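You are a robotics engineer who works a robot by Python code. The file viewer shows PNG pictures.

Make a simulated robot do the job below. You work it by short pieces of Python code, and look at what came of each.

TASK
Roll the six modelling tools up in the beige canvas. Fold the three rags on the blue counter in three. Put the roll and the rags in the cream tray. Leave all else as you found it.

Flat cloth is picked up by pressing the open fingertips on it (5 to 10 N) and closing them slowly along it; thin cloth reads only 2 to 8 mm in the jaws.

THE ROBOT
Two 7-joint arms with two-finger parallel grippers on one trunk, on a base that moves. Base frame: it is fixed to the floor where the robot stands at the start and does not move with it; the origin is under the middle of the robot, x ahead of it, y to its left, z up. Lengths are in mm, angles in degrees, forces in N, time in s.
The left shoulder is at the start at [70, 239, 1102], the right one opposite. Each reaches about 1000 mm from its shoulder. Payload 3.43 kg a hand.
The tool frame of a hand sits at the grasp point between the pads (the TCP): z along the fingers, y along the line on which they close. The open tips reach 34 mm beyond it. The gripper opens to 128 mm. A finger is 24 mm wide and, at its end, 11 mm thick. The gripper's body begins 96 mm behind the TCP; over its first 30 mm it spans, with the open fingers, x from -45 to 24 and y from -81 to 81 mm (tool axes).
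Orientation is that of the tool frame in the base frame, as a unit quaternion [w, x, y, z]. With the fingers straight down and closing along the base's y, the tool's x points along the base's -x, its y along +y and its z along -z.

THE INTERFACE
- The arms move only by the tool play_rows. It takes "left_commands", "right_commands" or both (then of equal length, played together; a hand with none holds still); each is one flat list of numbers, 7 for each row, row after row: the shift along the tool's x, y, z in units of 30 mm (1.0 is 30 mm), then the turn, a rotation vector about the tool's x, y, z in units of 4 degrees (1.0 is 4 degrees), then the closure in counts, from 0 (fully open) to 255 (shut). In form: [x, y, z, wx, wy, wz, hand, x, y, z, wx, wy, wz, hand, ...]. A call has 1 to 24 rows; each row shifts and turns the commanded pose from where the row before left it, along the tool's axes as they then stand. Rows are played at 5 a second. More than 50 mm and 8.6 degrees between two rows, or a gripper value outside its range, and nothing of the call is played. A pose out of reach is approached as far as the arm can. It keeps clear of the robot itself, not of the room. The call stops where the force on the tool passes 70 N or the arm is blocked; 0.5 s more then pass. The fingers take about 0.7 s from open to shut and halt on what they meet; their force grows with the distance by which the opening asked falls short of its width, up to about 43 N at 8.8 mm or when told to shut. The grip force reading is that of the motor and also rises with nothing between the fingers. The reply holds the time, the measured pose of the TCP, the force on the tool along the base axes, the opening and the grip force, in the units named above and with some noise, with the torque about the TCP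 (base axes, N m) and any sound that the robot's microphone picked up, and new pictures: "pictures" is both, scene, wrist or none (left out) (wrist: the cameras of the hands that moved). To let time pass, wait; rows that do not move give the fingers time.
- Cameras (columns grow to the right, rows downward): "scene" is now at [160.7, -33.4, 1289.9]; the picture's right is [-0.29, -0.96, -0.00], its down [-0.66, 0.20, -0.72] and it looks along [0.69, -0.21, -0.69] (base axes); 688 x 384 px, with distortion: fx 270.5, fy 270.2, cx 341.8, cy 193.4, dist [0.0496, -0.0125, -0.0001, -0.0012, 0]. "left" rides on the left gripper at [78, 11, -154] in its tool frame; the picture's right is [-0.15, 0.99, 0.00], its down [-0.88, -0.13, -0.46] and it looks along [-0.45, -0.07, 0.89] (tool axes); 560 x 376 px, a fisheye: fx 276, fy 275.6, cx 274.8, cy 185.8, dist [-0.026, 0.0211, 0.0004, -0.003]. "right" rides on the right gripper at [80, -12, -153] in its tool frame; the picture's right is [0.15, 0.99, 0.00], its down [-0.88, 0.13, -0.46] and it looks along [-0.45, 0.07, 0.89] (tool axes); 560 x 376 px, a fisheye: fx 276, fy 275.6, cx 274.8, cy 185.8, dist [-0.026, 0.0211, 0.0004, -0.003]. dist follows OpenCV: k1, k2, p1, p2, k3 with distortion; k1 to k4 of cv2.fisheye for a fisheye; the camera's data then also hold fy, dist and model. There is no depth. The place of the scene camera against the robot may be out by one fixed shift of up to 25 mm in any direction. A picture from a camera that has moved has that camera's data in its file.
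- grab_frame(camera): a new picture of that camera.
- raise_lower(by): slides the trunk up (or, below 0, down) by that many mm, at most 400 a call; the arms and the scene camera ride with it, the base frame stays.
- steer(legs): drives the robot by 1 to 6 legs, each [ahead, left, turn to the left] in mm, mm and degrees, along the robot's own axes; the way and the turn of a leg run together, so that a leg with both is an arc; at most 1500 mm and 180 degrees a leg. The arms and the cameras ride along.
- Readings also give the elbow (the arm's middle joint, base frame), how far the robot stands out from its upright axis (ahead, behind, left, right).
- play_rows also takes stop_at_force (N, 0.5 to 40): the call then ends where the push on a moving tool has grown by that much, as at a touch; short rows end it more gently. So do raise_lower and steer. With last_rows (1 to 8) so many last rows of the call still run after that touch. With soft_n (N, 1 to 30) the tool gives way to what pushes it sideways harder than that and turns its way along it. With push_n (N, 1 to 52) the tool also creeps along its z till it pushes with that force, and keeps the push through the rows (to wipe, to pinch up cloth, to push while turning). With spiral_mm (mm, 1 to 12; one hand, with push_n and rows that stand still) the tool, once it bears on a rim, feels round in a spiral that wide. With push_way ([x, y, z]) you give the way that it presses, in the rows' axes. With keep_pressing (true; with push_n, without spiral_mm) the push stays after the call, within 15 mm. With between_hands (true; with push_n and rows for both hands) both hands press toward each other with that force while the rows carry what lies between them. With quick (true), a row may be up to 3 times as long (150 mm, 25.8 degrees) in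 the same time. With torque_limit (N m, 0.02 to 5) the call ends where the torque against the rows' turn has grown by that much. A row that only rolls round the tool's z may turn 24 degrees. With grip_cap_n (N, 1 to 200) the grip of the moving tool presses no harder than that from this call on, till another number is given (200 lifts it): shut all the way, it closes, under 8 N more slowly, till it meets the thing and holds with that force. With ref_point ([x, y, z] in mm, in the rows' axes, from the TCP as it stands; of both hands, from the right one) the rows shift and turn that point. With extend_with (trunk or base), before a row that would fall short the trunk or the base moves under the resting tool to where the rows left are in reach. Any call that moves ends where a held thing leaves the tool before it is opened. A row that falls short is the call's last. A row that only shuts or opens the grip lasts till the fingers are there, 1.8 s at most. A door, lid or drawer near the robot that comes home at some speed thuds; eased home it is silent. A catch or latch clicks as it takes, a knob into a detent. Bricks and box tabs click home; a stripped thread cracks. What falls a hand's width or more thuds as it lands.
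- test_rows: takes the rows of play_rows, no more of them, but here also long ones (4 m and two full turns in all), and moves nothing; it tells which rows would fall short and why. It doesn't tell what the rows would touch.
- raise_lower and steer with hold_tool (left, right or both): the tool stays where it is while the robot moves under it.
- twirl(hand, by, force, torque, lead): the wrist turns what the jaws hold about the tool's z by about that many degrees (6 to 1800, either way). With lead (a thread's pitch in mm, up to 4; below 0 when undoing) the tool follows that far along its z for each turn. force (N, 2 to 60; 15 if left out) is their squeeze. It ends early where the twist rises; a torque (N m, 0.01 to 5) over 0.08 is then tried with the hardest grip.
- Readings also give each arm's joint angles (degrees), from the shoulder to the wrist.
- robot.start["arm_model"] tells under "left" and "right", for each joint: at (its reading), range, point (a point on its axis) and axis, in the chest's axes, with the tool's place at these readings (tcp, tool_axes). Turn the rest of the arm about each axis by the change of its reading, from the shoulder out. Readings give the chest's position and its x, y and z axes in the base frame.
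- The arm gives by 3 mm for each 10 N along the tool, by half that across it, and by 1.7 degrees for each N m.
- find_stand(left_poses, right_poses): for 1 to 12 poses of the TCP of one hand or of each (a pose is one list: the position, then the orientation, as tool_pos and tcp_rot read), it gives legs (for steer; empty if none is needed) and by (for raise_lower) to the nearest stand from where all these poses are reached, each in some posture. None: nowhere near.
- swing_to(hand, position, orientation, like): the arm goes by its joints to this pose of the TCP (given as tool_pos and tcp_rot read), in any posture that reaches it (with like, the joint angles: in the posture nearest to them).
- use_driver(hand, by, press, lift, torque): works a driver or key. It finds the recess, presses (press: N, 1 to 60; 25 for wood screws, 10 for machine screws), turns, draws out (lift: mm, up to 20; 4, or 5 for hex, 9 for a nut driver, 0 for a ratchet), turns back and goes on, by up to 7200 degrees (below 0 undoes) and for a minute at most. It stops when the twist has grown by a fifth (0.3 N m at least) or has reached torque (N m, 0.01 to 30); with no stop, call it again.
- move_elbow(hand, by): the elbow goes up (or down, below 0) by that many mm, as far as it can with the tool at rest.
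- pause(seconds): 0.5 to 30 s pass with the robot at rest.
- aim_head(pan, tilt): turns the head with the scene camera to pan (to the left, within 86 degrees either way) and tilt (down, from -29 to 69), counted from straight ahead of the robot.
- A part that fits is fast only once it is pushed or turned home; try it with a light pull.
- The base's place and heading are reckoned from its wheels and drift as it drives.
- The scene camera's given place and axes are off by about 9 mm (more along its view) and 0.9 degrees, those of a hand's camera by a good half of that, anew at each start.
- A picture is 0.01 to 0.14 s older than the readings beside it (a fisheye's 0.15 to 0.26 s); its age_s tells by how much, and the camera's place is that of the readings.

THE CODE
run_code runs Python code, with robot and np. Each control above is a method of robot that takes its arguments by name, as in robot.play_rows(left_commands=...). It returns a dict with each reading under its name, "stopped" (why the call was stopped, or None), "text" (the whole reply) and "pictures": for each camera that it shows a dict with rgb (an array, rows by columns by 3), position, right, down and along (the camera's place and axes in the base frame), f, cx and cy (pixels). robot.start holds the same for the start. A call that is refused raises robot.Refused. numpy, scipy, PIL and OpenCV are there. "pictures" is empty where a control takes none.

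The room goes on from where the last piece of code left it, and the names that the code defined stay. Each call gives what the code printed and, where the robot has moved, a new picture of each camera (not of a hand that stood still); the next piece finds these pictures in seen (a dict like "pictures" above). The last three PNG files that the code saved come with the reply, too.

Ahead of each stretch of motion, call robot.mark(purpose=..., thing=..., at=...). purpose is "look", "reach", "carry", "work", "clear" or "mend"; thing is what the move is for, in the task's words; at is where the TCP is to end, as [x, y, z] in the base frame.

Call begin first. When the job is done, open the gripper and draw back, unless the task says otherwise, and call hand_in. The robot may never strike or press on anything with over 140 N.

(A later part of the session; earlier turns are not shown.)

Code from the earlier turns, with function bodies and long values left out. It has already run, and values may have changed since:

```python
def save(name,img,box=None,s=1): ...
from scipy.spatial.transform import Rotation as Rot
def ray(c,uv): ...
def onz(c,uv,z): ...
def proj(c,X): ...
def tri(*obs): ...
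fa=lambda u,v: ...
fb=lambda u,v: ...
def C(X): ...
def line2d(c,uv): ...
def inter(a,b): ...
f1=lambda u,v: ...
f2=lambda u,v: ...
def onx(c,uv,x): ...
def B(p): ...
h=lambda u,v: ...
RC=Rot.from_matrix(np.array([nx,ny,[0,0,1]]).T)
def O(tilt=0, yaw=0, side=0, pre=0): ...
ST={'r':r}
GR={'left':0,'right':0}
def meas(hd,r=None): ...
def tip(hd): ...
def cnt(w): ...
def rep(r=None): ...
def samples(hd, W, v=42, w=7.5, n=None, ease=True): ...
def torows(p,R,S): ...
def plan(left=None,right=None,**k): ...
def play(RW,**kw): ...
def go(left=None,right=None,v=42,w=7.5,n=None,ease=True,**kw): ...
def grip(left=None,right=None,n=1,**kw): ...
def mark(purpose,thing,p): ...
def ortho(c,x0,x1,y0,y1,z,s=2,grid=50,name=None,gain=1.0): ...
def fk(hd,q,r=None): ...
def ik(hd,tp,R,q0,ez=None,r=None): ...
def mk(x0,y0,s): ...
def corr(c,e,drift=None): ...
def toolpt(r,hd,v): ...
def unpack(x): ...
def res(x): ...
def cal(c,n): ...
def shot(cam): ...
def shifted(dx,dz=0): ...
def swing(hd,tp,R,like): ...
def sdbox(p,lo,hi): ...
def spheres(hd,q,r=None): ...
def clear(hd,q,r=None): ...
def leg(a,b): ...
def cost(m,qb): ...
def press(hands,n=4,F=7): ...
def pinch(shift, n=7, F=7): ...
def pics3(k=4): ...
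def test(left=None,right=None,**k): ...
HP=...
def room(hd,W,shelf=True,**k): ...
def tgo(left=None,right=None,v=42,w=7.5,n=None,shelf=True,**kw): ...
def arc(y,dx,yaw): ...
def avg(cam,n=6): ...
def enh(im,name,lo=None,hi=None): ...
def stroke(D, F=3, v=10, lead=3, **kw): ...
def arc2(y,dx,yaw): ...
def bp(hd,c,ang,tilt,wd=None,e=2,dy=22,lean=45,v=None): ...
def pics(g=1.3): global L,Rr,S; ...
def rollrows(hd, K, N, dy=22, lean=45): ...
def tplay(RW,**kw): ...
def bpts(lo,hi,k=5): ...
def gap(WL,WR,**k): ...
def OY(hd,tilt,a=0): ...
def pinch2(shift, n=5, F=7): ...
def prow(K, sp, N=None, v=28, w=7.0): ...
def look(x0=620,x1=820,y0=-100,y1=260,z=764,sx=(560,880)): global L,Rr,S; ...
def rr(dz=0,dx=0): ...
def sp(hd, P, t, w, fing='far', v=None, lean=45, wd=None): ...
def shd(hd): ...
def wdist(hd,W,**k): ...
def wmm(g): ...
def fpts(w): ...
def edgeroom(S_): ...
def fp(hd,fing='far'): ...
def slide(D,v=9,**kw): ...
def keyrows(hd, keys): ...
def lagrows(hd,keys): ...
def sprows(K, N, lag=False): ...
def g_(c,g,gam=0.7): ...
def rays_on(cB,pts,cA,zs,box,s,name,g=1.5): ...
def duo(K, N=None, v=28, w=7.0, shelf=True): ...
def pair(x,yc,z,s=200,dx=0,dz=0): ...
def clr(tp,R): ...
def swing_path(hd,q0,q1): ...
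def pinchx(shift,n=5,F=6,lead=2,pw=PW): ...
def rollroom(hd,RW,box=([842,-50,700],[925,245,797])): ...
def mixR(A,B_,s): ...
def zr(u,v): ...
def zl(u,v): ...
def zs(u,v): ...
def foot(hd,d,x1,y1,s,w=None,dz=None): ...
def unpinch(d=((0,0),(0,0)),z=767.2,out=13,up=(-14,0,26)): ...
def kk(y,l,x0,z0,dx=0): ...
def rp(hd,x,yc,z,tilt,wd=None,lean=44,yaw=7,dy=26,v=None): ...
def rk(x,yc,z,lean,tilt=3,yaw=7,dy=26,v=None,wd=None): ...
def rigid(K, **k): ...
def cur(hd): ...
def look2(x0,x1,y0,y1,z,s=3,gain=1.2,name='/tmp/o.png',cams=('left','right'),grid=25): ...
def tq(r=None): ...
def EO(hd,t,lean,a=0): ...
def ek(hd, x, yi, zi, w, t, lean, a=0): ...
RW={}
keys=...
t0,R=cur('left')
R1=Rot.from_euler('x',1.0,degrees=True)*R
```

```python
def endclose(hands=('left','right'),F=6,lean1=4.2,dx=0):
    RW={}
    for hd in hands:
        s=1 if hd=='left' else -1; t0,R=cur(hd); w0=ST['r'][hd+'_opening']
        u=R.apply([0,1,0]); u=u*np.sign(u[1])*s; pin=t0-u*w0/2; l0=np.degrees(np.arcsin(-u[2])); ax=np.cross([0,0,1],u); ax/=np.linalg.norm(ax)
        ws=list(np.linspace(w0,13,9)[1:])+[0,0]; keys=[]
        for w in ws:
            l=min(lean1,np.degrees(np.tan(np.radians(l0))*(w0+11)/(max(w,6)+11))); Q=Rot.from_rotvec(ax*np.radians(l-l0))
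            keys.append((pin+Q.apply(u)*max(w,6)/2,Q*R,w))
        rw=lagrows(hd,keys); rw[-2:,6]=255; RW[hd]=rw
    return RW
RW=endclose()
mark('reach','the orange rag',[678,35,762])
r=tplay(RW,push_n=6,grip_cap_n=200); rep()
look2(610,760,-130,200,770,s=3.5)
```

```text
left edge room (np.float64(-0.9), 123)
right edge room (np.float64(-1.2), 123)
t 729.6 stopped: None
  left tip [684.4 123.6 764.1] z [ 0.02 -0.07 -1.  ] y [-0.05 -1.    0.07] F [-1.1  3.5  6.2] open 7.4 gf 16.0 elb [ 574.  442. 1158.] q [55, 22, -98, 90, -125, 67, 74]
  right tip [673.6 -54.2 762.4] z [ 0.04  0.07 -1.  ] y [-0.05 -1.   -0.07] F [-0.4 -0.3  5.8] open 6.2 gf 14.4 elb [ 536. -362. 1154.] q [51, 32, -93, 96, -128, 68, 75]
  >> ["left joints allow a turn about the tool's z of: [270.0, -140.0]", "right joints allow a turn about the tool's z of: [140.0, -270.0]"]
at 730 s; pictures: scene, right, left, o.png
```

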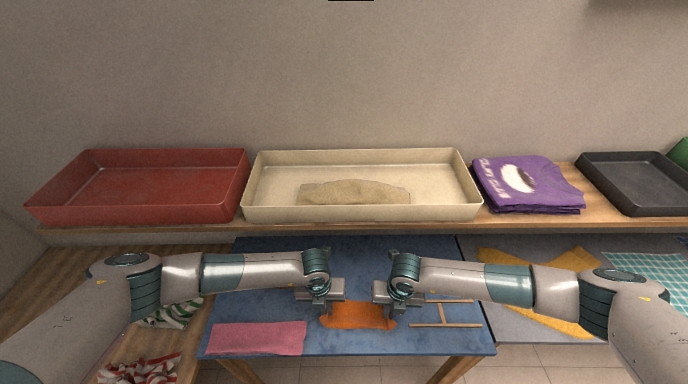

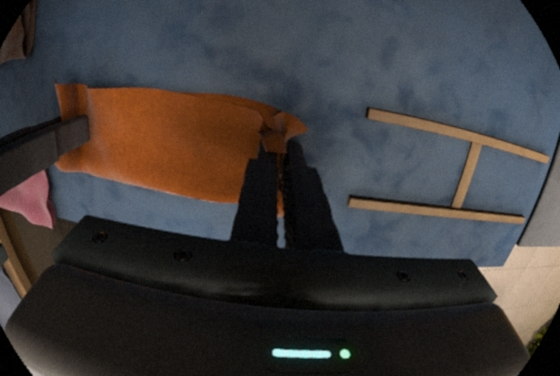

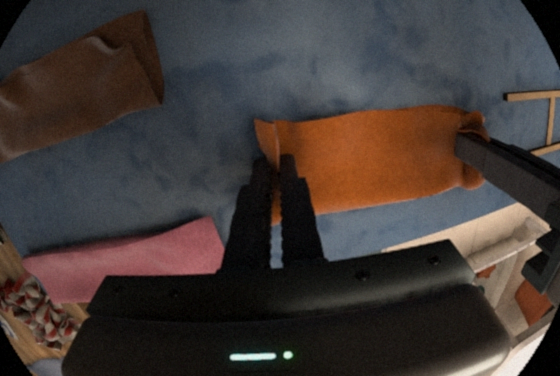

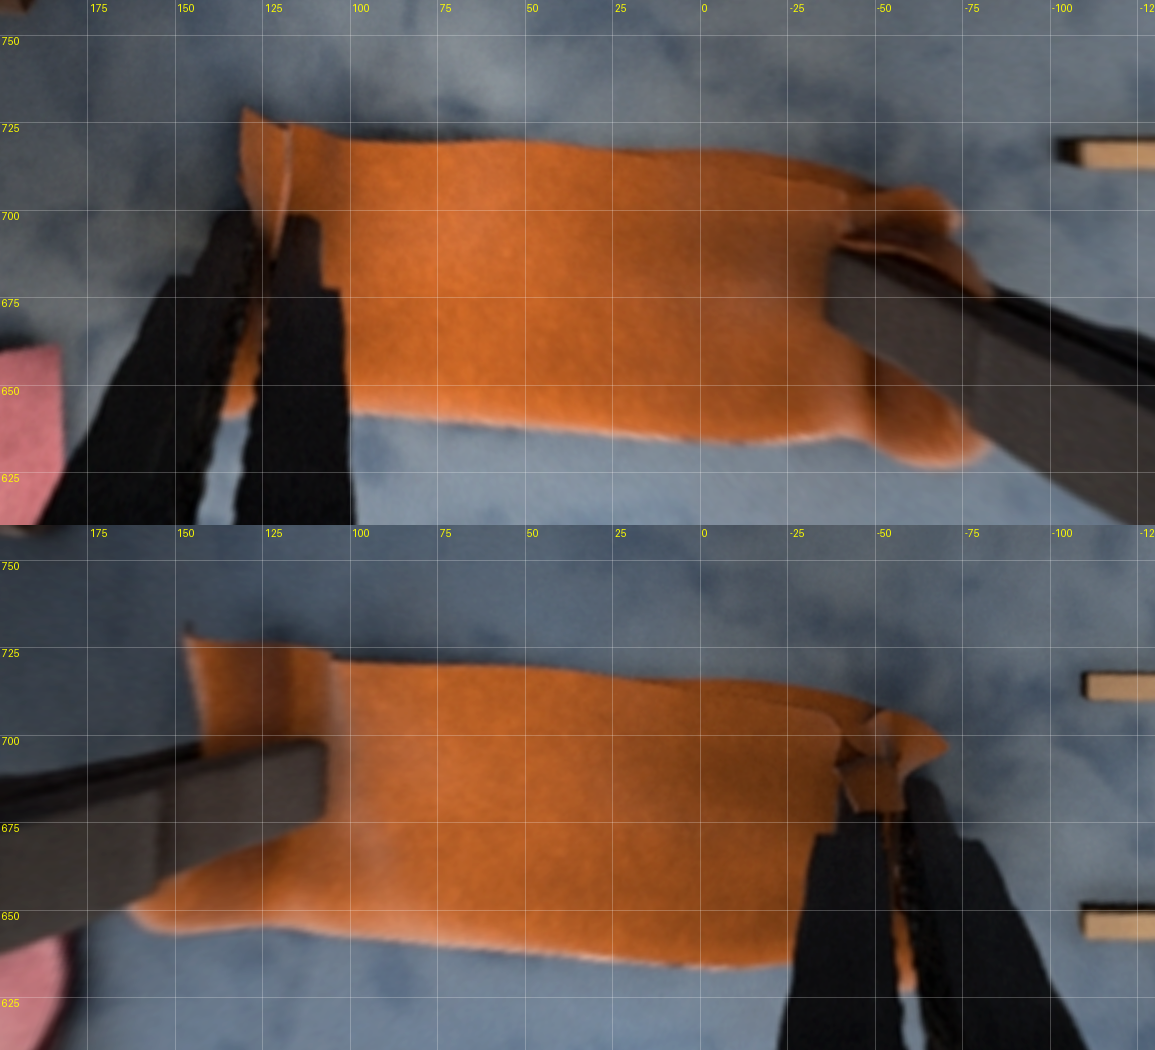

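```python
K=[((679,35,772),0,6),((677,35,800),5,14),((673,35,850),12,22)]
RW=rigid(K,v=20,w=4)
mark('carry','the orange rag',[673,35,850])
r=tplay(RW); rep()
c=avg('scene',4); save('/tmp/scene_a.png',c['rgb'],box=(270,250,450,360),s=6)
for cam in ('left','right'):
    c=avg(cam,6); save(f'/tmp/{cam}_a.png',np.clip(c['rgb']*1.4,0,255).astype(np.uint8),box=(0,40,560,280),s=2.4)
```

```text
[684. 124. 773.] (3, 85) (17, 85) max x 785
[682. 124. 801.] (21, 49) (36, 50) max x 768
[678. 124. 852.] (57, 14) (71, 29) max x 741
left shelf 3 edge (np.float64(4.2), 128) wrist dist 500
right shelf 18 edge (np.float64(2.5), 126) wrist dist 471
7 rows; gap 34 spacing 178 178
t 731.5 stopped: None
  left tip [678.  122.5 850.5] z [ 0.24 -0.07 -0.97] y [-0.07 -1.    0.06] F [-1.1  1.4 -0.7] open 4.7 gf 43.2 elb [ 580.  471. 1184.] q [59, 26, -98, 110, -138, 77, 88]
  right tip [667.9 -54.1 846.1] z [ 0.25  0.06 -0.97] y [-0.04 -1.   -0.08] F [-0.2  1.7  0.7] open 5.1 gf 42.7 elb [ 530. -395. 1176.] q [53, 37, -92, 116, -142, 77, 88]
  >> ["left joints allow a turn about the tool's z of: [300.0, -120.0]", "right joints allow a turn about the tool's z of: [130.0, -300.0]"]
at 732 s; pictures: scene, right, left, scene_a.png, left_a.png, right_a.png
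```

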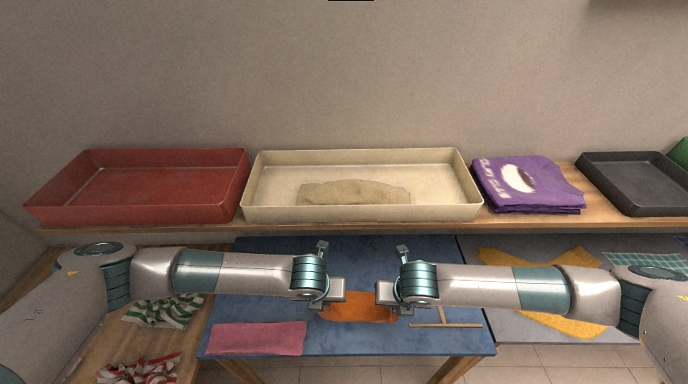

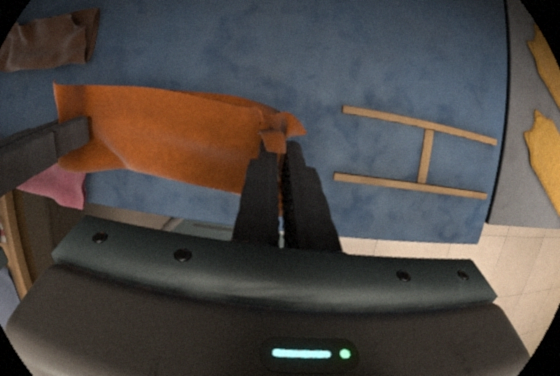

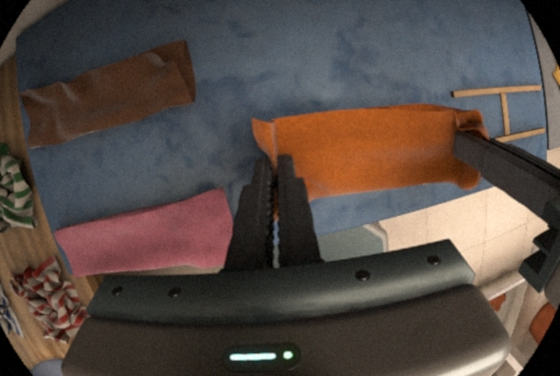

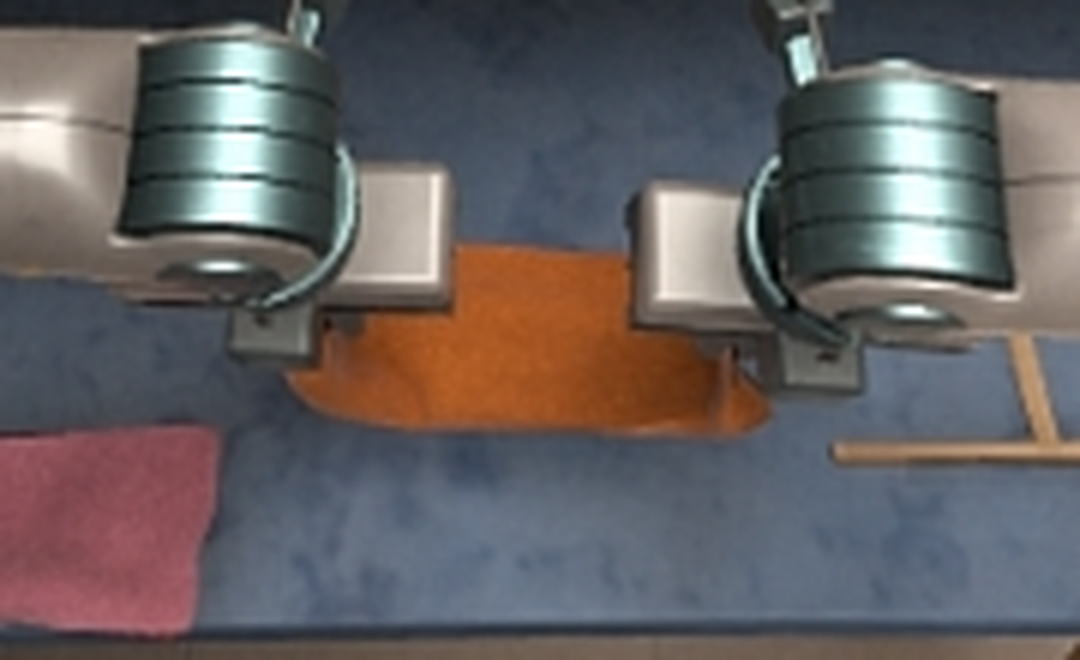

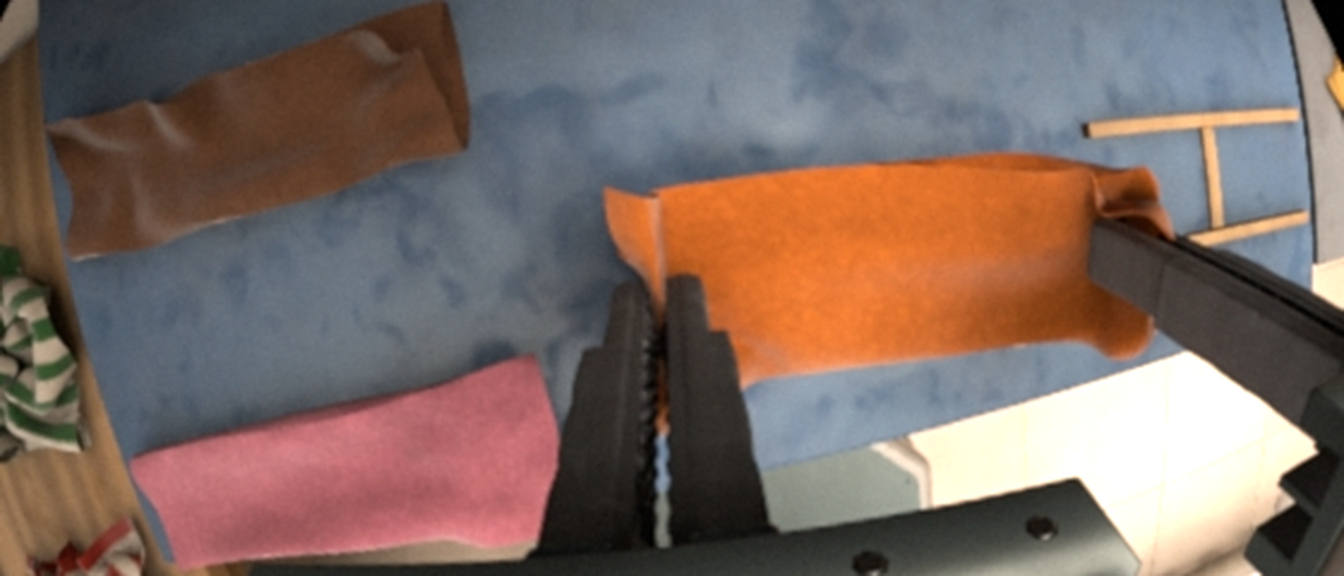

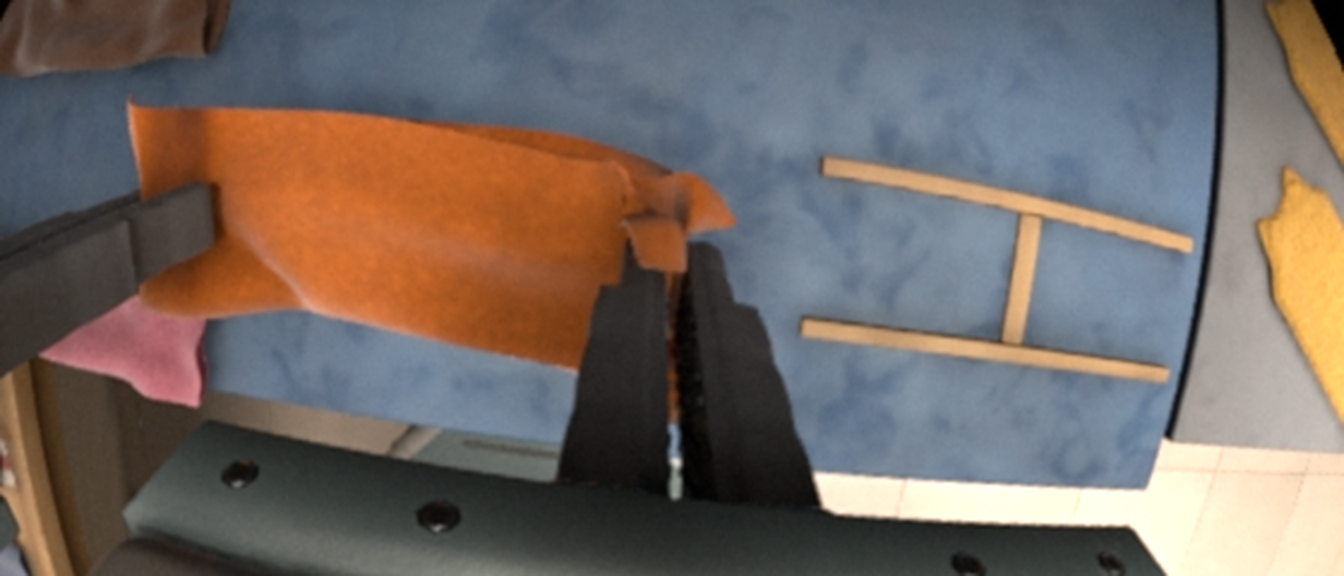

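```python
def ck(x,yc,z,t,s=177,a=0,lean=4,v=None,wd=None,dx=0):
    u=np.array([-np.sin(np.radians(a)),np.cos(np.radians(a)),0])*s/2; c=np.array([x,yc,z],float)
    return (c+u+[dx/2,0,0],c-u-[dx/2,0,0],(EO('left',t,lean,a),EO('right',t,lean,a)),v,wd)
K=[ck(672,33,990,22,a=-2,v=36),ck(680,30,1120,28,a=-1,v=36),ck(706,30,1206,32,v=30),ck(790,30,1222,29,v=32),ck(878,30,1192,22,v=28),ck(909,30,1148,19,v=18)]
RW=duo(K,v=34,w=4)
for k in K: print(k[0].round(),clr(k[0],k[2][0]),'max x',round(max((k[i]-k[2][i].apply([0,0,34])+k[2][i].apply(HP))[:,0].max() for i in (0,1))))
t=robot.test_rows(**{hd+'_commands':[float(x) for x in rw[:24].ravel()] for hd,rw in RW.items()}); print(t['text'][:400])
```

```text
left shelf 17 edge (np.float64(104.6), 217) wrist dist 361
right shelf 27 edge (np.float64(100.9), 212) wrist dist 324
21 rows; gap 28 spacing 177 177
[675. 121. 990.] (114, 40) max x 709
[ 682.  118. 1120.] (199, 126) max x 694
[ 706.  118. 1206.] (253, 181) max x 704
[ 790.  118. 1222.] (233, 154) max x 798
[ 878.  118. 1192.] (205, 125) max x 910
[ 909.  118. 1148.] (166, 85) max x 951
every row is in reach
at 732 s; pictures: scene
```

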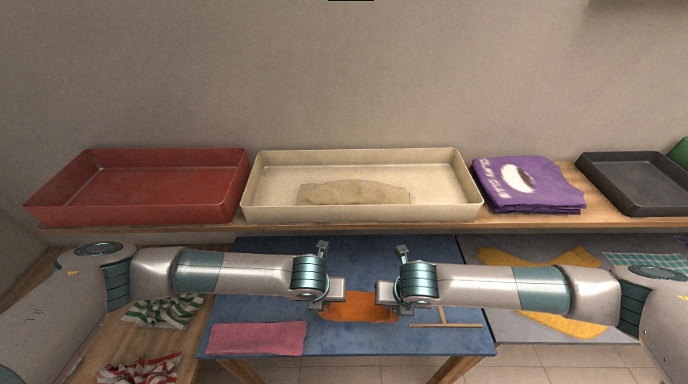

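```python
K=[ck(678,42,990,21,a=-2,v=36),ck(688,46,1120,26,a=-1,v=36),ck(712,44,1206,30,v=30),ck(792,36,1222,28,v=32),ck(878,31,1192,22,v=28),ck(909,30,1148,19,v=18)]
RW=duo(K,v=34,w=4)
mark('carry','the orange rag',[909,30,1148])
r=tplay(RW); rep()
look2(800,980,-140,200,1135,s=3,gain=1.0)
```

```text
left shelf 13 edge (np.float64(104.4), 217) wrist dist 368
right shelf 24 edge (np.float64(100.7), 212) wrist dist 344
21 rows; gap 28 spacing 177 177
t 736.2 stopped: None
  left tip [ 908.1  118.3 1148.1] z [ 0.33 -0.06 -0.94] y [ 0.   -1.    0.07] F [-0.8  1.   1. ] open 4.7 gf 42.6 elb [ 652.  432. 1373.] q [86, 20, -82, 88, -110, 85, 68]
  right tip [ 908.5  -58.2 1149.6] z [ 0.33  0.07 -0.94] y [ 0.   -1.   -0.08] F [0.1 1.6 1.6] open 5.1 gf 43.2 elb [ 624. -355. 1357.] q [83, 30, -78, 93, -111, 86, 61]
  >> ["left joints allow a turn about the tool's z of: [240.0, -110.0]", "right joints allow a turn about the tool's z of: [130.0, -230.0]"]
at 736 s; pictures: scene, right, left, o.png
```

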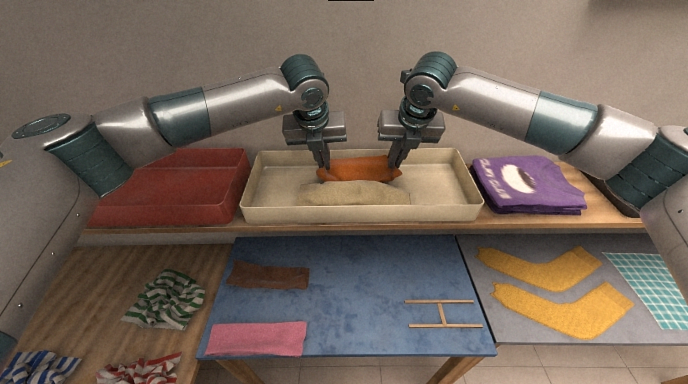

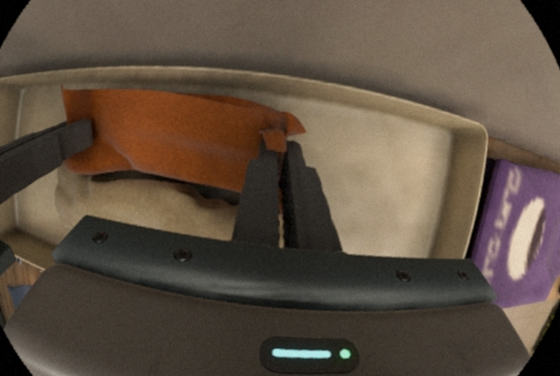

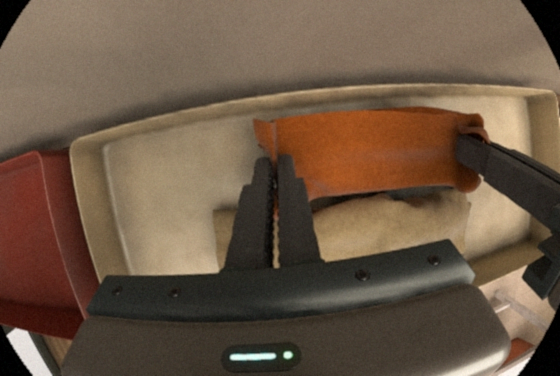

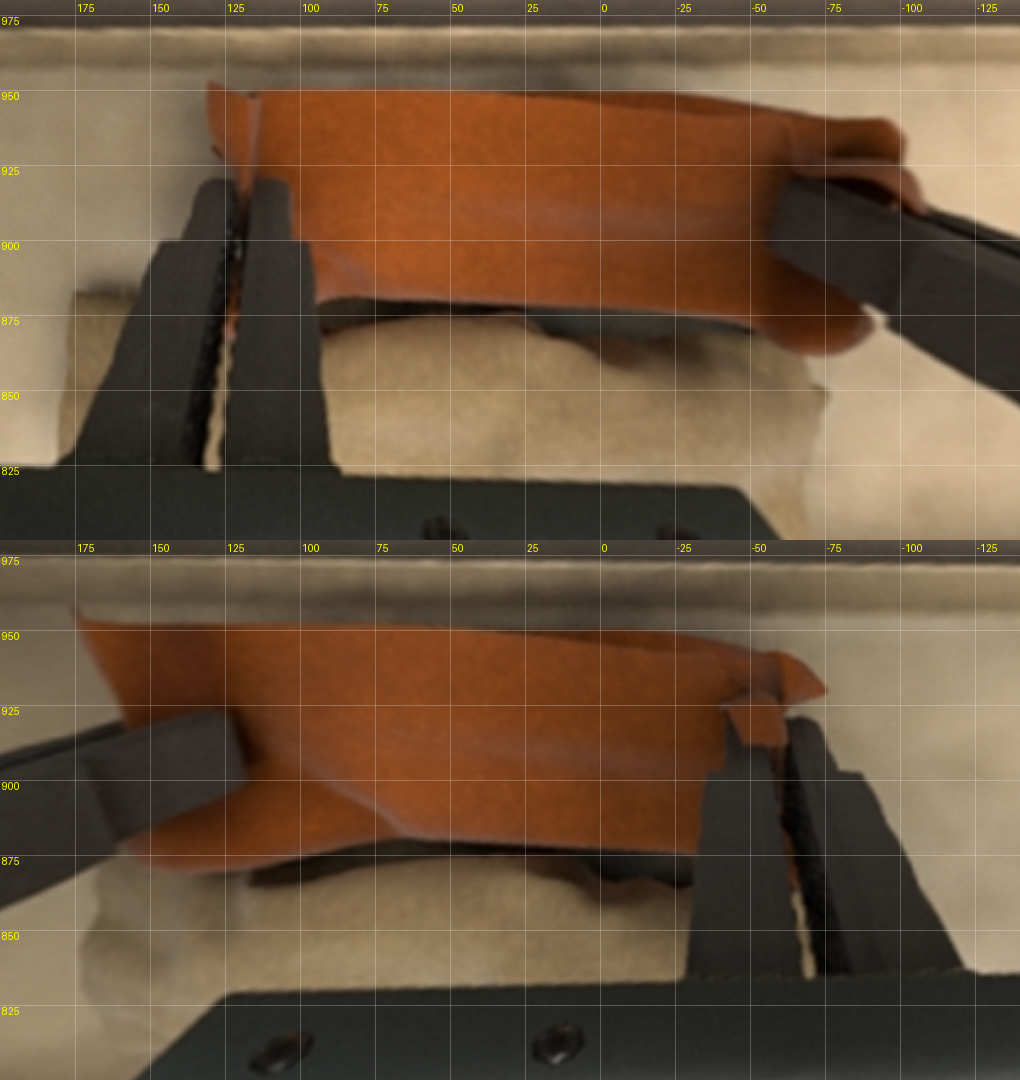

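```python
RW=duo([ck(912,30,1125,19,v=8),ck(912,30,1108,19,v=3)],v=5,w=4,shelf=False)
mark('carry','the orange rag',[912,30,1114])
r=tplay(RW,stop_at_force=3.5); rep()
look2(800,980,-140,200,1115,s=3,gain=1.1)
```

```text
left shelf 45 edge (np.float64(342.7), 449) wrist dist 606
right shelf 45 edge (np.float64(342.7), 449) wrist dist 583
10 rows; gap 30 spacing 177 177
STOP stopped in row 10 (left hand): the force on the tool changed by as much as was asked; the commanded pose now lies on the row's line, as far along as the tool got
t 738.9 stopped: stopped in row 10 (left hand): the force on the tool changed by as much as was asked; the commanded pose now lies on the row's line, as far along as the tool got
  left tip [ 912.1  119.  1113.7] z [ 0.32 -0.07 -0.94] y [-0.   -1.    0.07] F [-1.9  0.8  3. ] open 4.7 gf 42.8 elb [ 651.  432. 1352.] q [83, 20, -83, 87, -112, 82, 67]
  right tip [ 911.4  -58.7 1110.7] z [ 0.33  0.07 -0.94] y [ 0.   -1.   -0.07] F [0.3 1.9 3.1] open 5.1 gf 42.8 elb [ 623. -351. 1336.] q [80, 30, -79, 91, -113, 83, 61]
  >> ["left joints allow a turn about the tool's z of: [240.0, -140.0]", "right joints allow a turn about the tool's z of: [140.0, -230.0]", "stopped in row 10 (left hand): the force on the tool changed by as much as was asked; the commanded pose now lies on the row's line, as far along as the tool got"]
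at 739 s; pictures: scene, right, left, o.png
```

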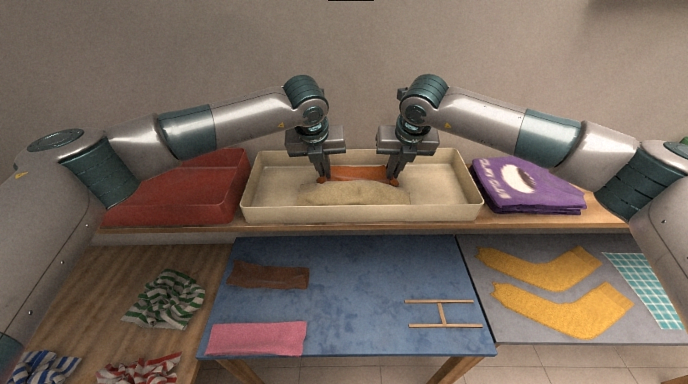

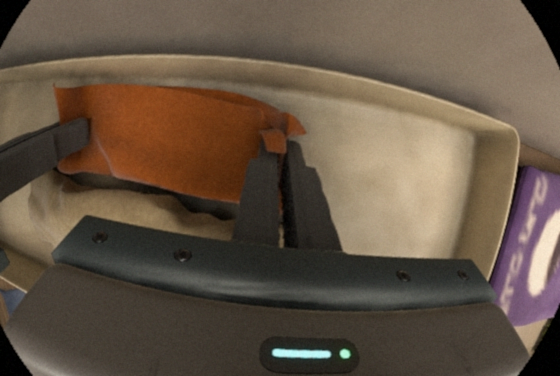

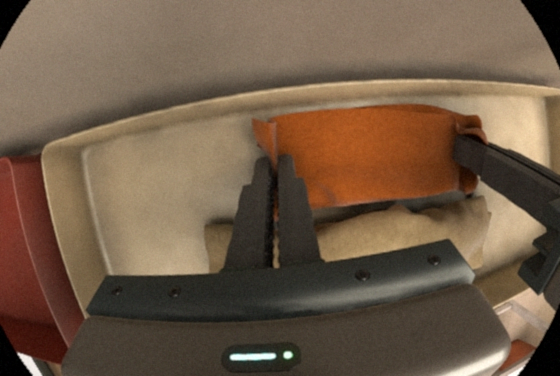

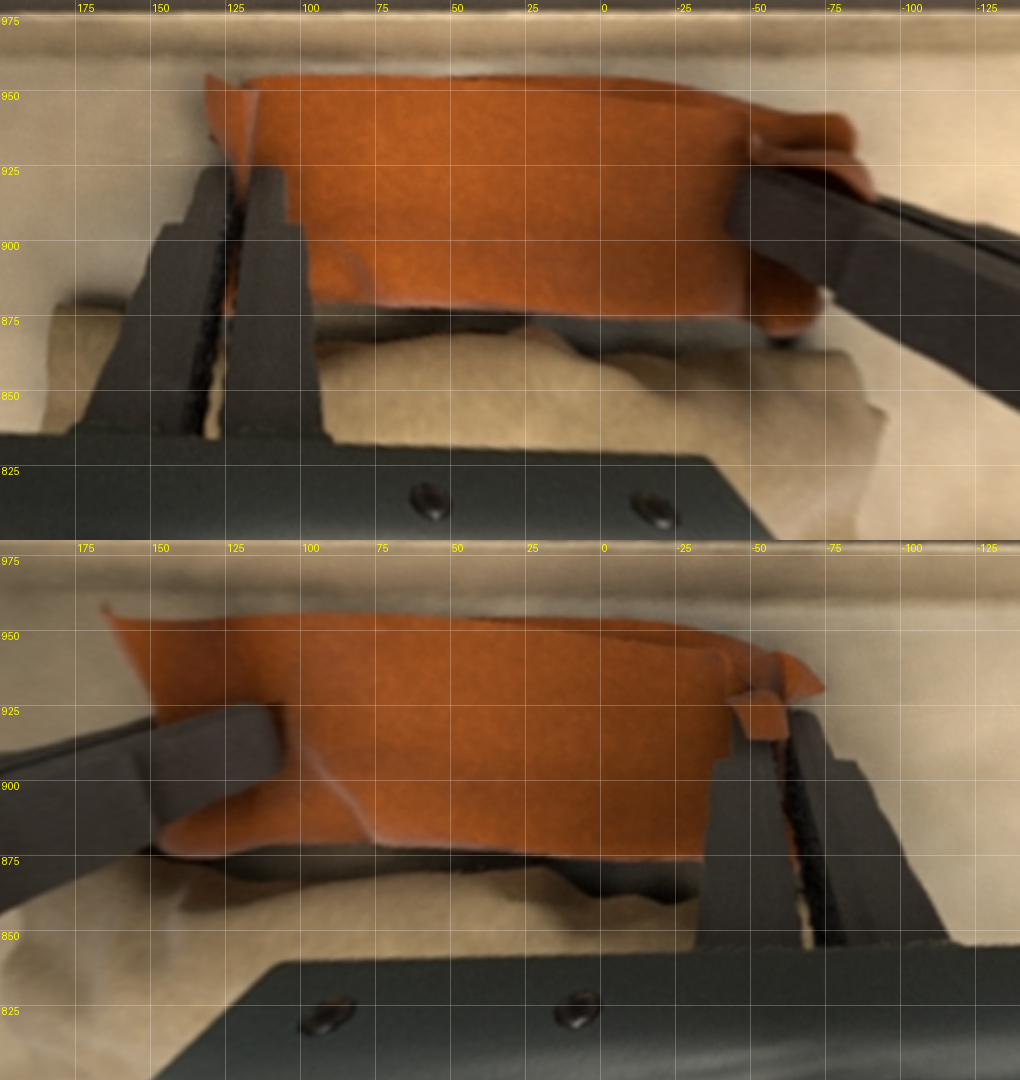

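```python
def endopen(hands=('left','right'),w1=62,lean1=1.5,dz=0.0):
    RW={}
    for hd in hands:
        s=1 if hd=='left' else -1; t0,R=cur(hd); w0=ST['r'][hd+'_opening']
        u=R.apply([0,1,0]); u=u*np.sign(u[1])*s; pin=t0-u*w0/2; l0=np.degrees(np.arcsin(-u[2])); ax=np.cross([0,0,1],u); ax/=np.linalg.norm(ax)
        ws=list(np.linspace(13,w1,7)); keys=[]
        for w in ws:
            l=min(l0,lean1*(w1+11)/(w+11)); Q=Rot.from_rotvec(ax*np.radians(l-l0))
            keys.append((pin+[0,0,dz]+Q.apply(u)*w/2,Q*R,w))
        RW[hd]=lagrows(hd,keys)
    return RW
GR['left']=GR['right']=255
RW=endopen()
mark('clear','the orange rag',[912,30,1113])
r=tplay(RW); rep()
look2(800,980,-140,200,1112,s=3,gain=1.1)
```

```text
left edge room (np.float64(347.4), 454)
right edge room (np.float64(344.4), 452)
t 741.2 stopped: None
  left tip [ 912.6  147.4 1111.8] z [ 0.32 -0.02 -0.95] y [ 0.   -1.    0.02] F [-1.5  1.2 -0.3] open 62.0 gf 0.0 elb [ 647.  444. 1356.] q [84, 22, -84, 88, -112, 84, 66]
  right tip [ 911.6  -86.8 1110.1] z [ 0.32  0.03 -0.95] y [ 0.   -1.   -0.03] F [0.1 1.9 1.4] open 61.6 gf 0.4 elb [ 618. -363. 1340.] q [81, 32, -80, 92, -113, 85, 59]
  >> ["left joints allow a turn about the tool's z of: [240.0, -140.0]", "right joints allow a turn about the tool's z of: [140.0, -230.0]"]
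at 741 s; pictures: scene, right, left, o.png
```

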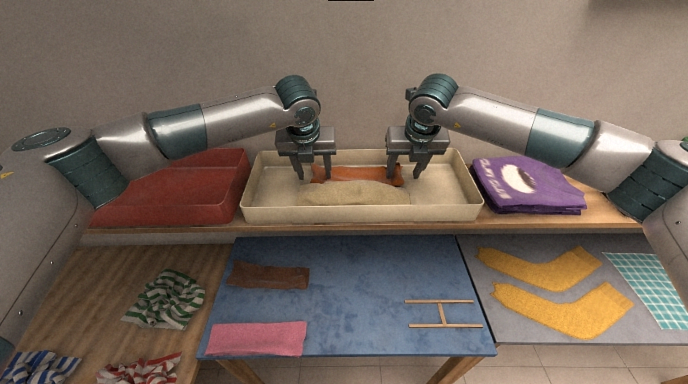

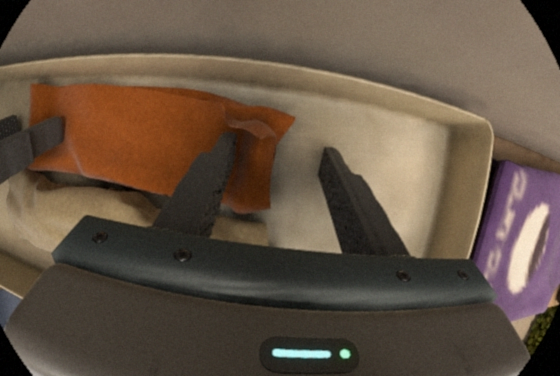

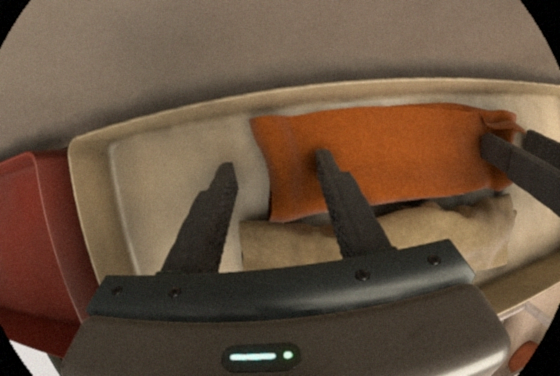

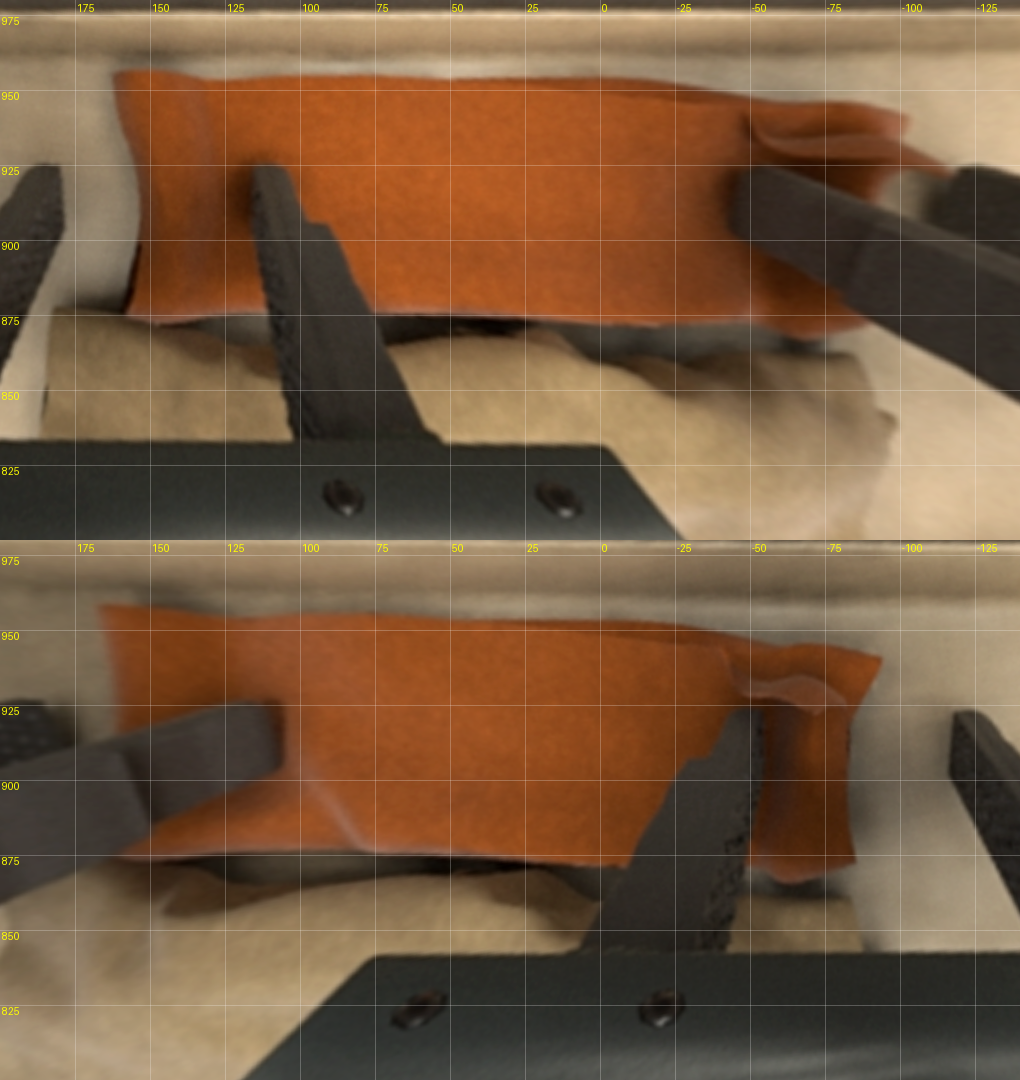

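```python
cR=avg('right',10); cL=avg('left',10); cS=avg('scene',10)
save('/tmp/right_a.png',np.clip(cR['rgb']*1.6,0,255).astype(np.uint8),box=(180,80,340,230),s=6)
save('/tmp/left_a.png',np.clip(cL['rgb']*1.4,0,255).astype(np.uint8),box=(420,85,560,215),s=7)
save('/tmp/scene_a.png',np.clip(cS['rgb']*1.2,0,255).astype(np.uint8),box=(290,145,430,205),s=9)
```

```text
at 741 s; pictures: right_a.png, left_a.png, scene_a.png
```

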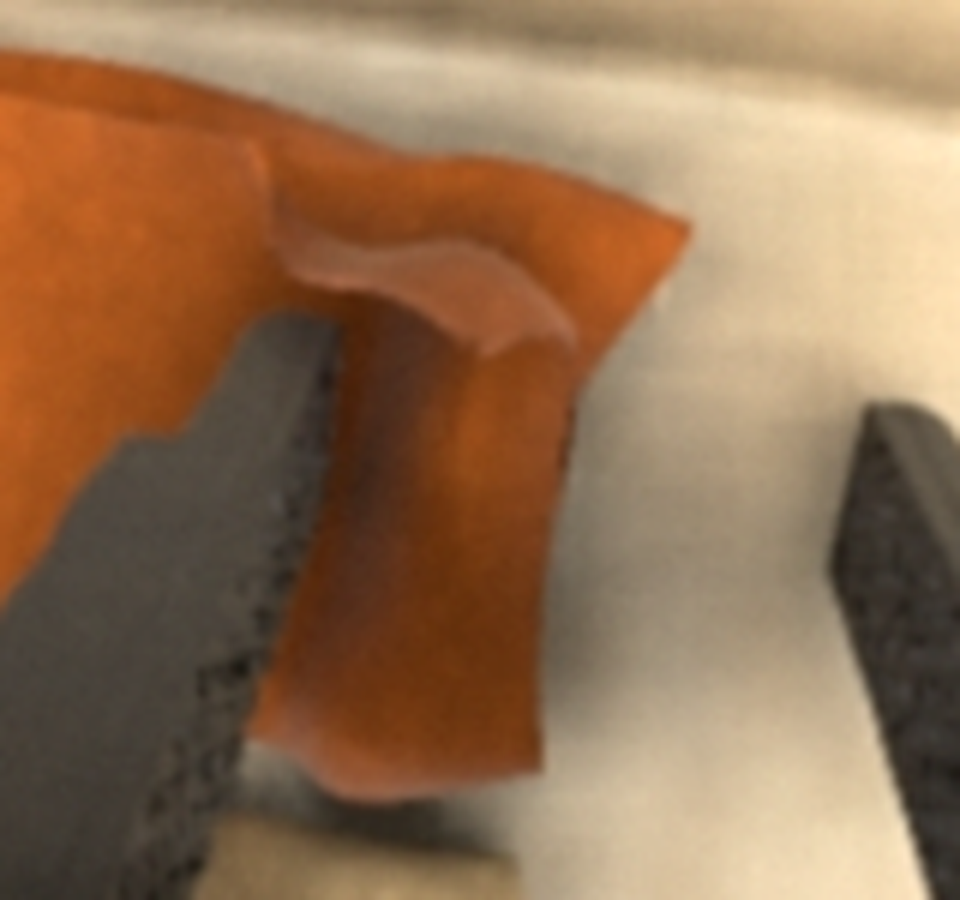

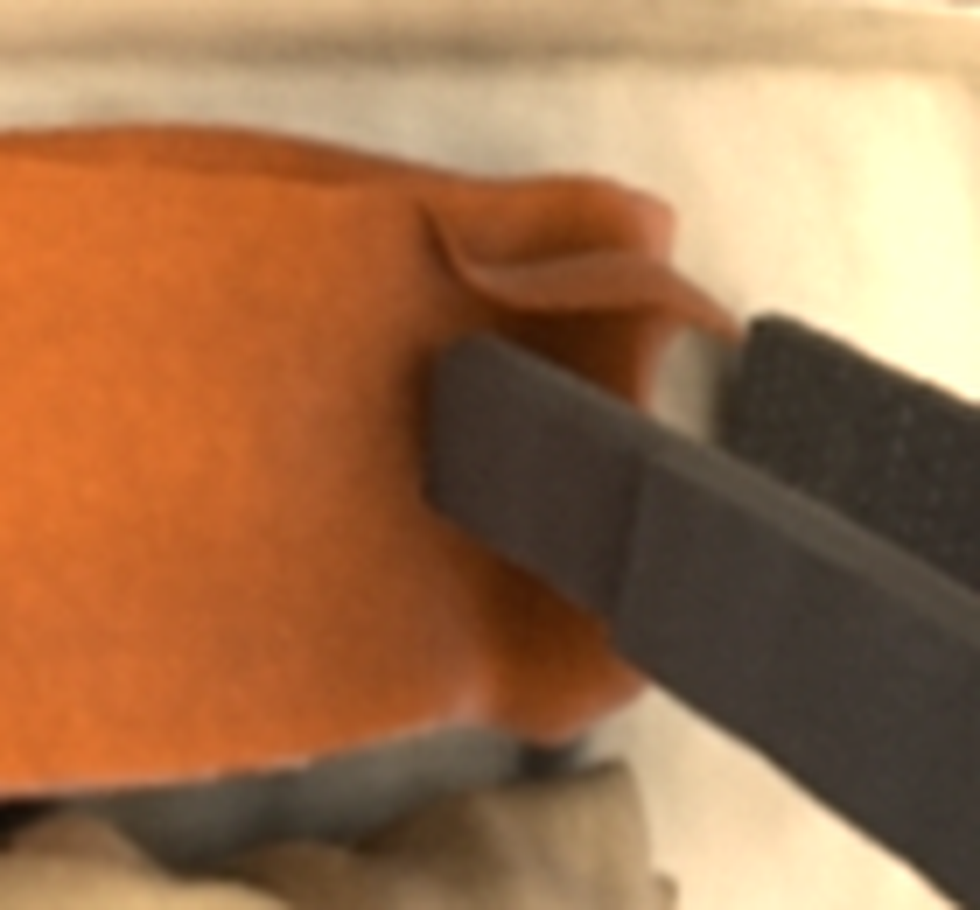

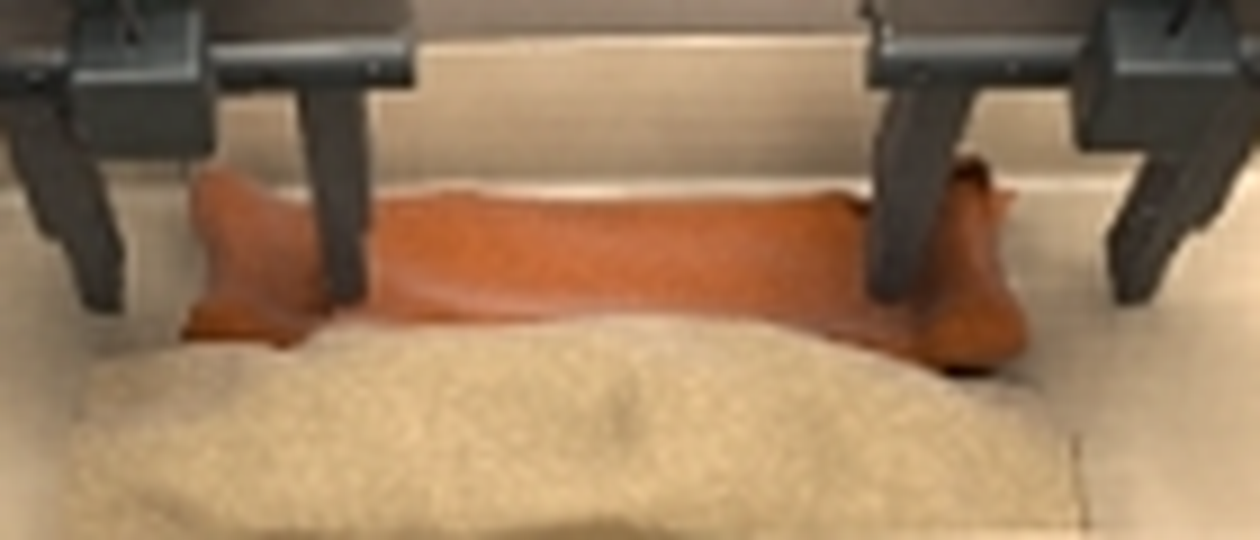

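```python
RW={}
for hd in ('left','right'):
    s=1 if hd=='left' else -1; t0,R=cur(hd)
    keys=[(t0+[0,-s*1,4],R,62),(t0+[-2,-s*3,12],R,62),(t0+[-5,-s*4,26],R,62),(t0+[-10,-s*4,42],R,62),(t0+[-14,-s*4,52],R,62)]
    RW[hd]=keyrows(hd,keys)
mark('clear','the orange rag',[898,30,1163])
r=tplay(RW); rep()
look2(800,980,-140,200,1112,s=3,gain=1.1)
cS=avg('scene',10)
save('/tmp/scene_a.png',np.clip(cS['rgb']*1.2,0,255).astype(np.uint8),box=(290,145,430,205),s=9)
```

```text
left edge room (np.float64(350.3), 462)
right edge room (np.float64(348.5), 460)
t 742.6 stopped: None
  left tip [ 898.4  144.3 1164.2] z [ 0.32 -0.02 -0.95] y [ 0.   -1.    0.02] F [-1.7  2.  -0.3] open 62.0 gf 0.0 elb [ 648.  448. 1384.] q [88, 22, -82, 90, -109, 88, 67]
  right tip [ 896.7  -83.2 1161.6] z [ 0.32  0.03 -0.95] y [ 0.   -1.   -0.03] F [0.1 1.6 0.7] open 61.6 gf 0.0 elb [ 618. -367. 1366.] q [84, 32, -78, 95, -110, 89, 61]
  >> ["left joints allow a turn about the tool's z of: [240.0, -110.0]", "right joints allow a turn about the tool's z of: [130.0, -230.0]"]
at 743 s; pictures: scene, right, left, o.png, scene_a.png
```

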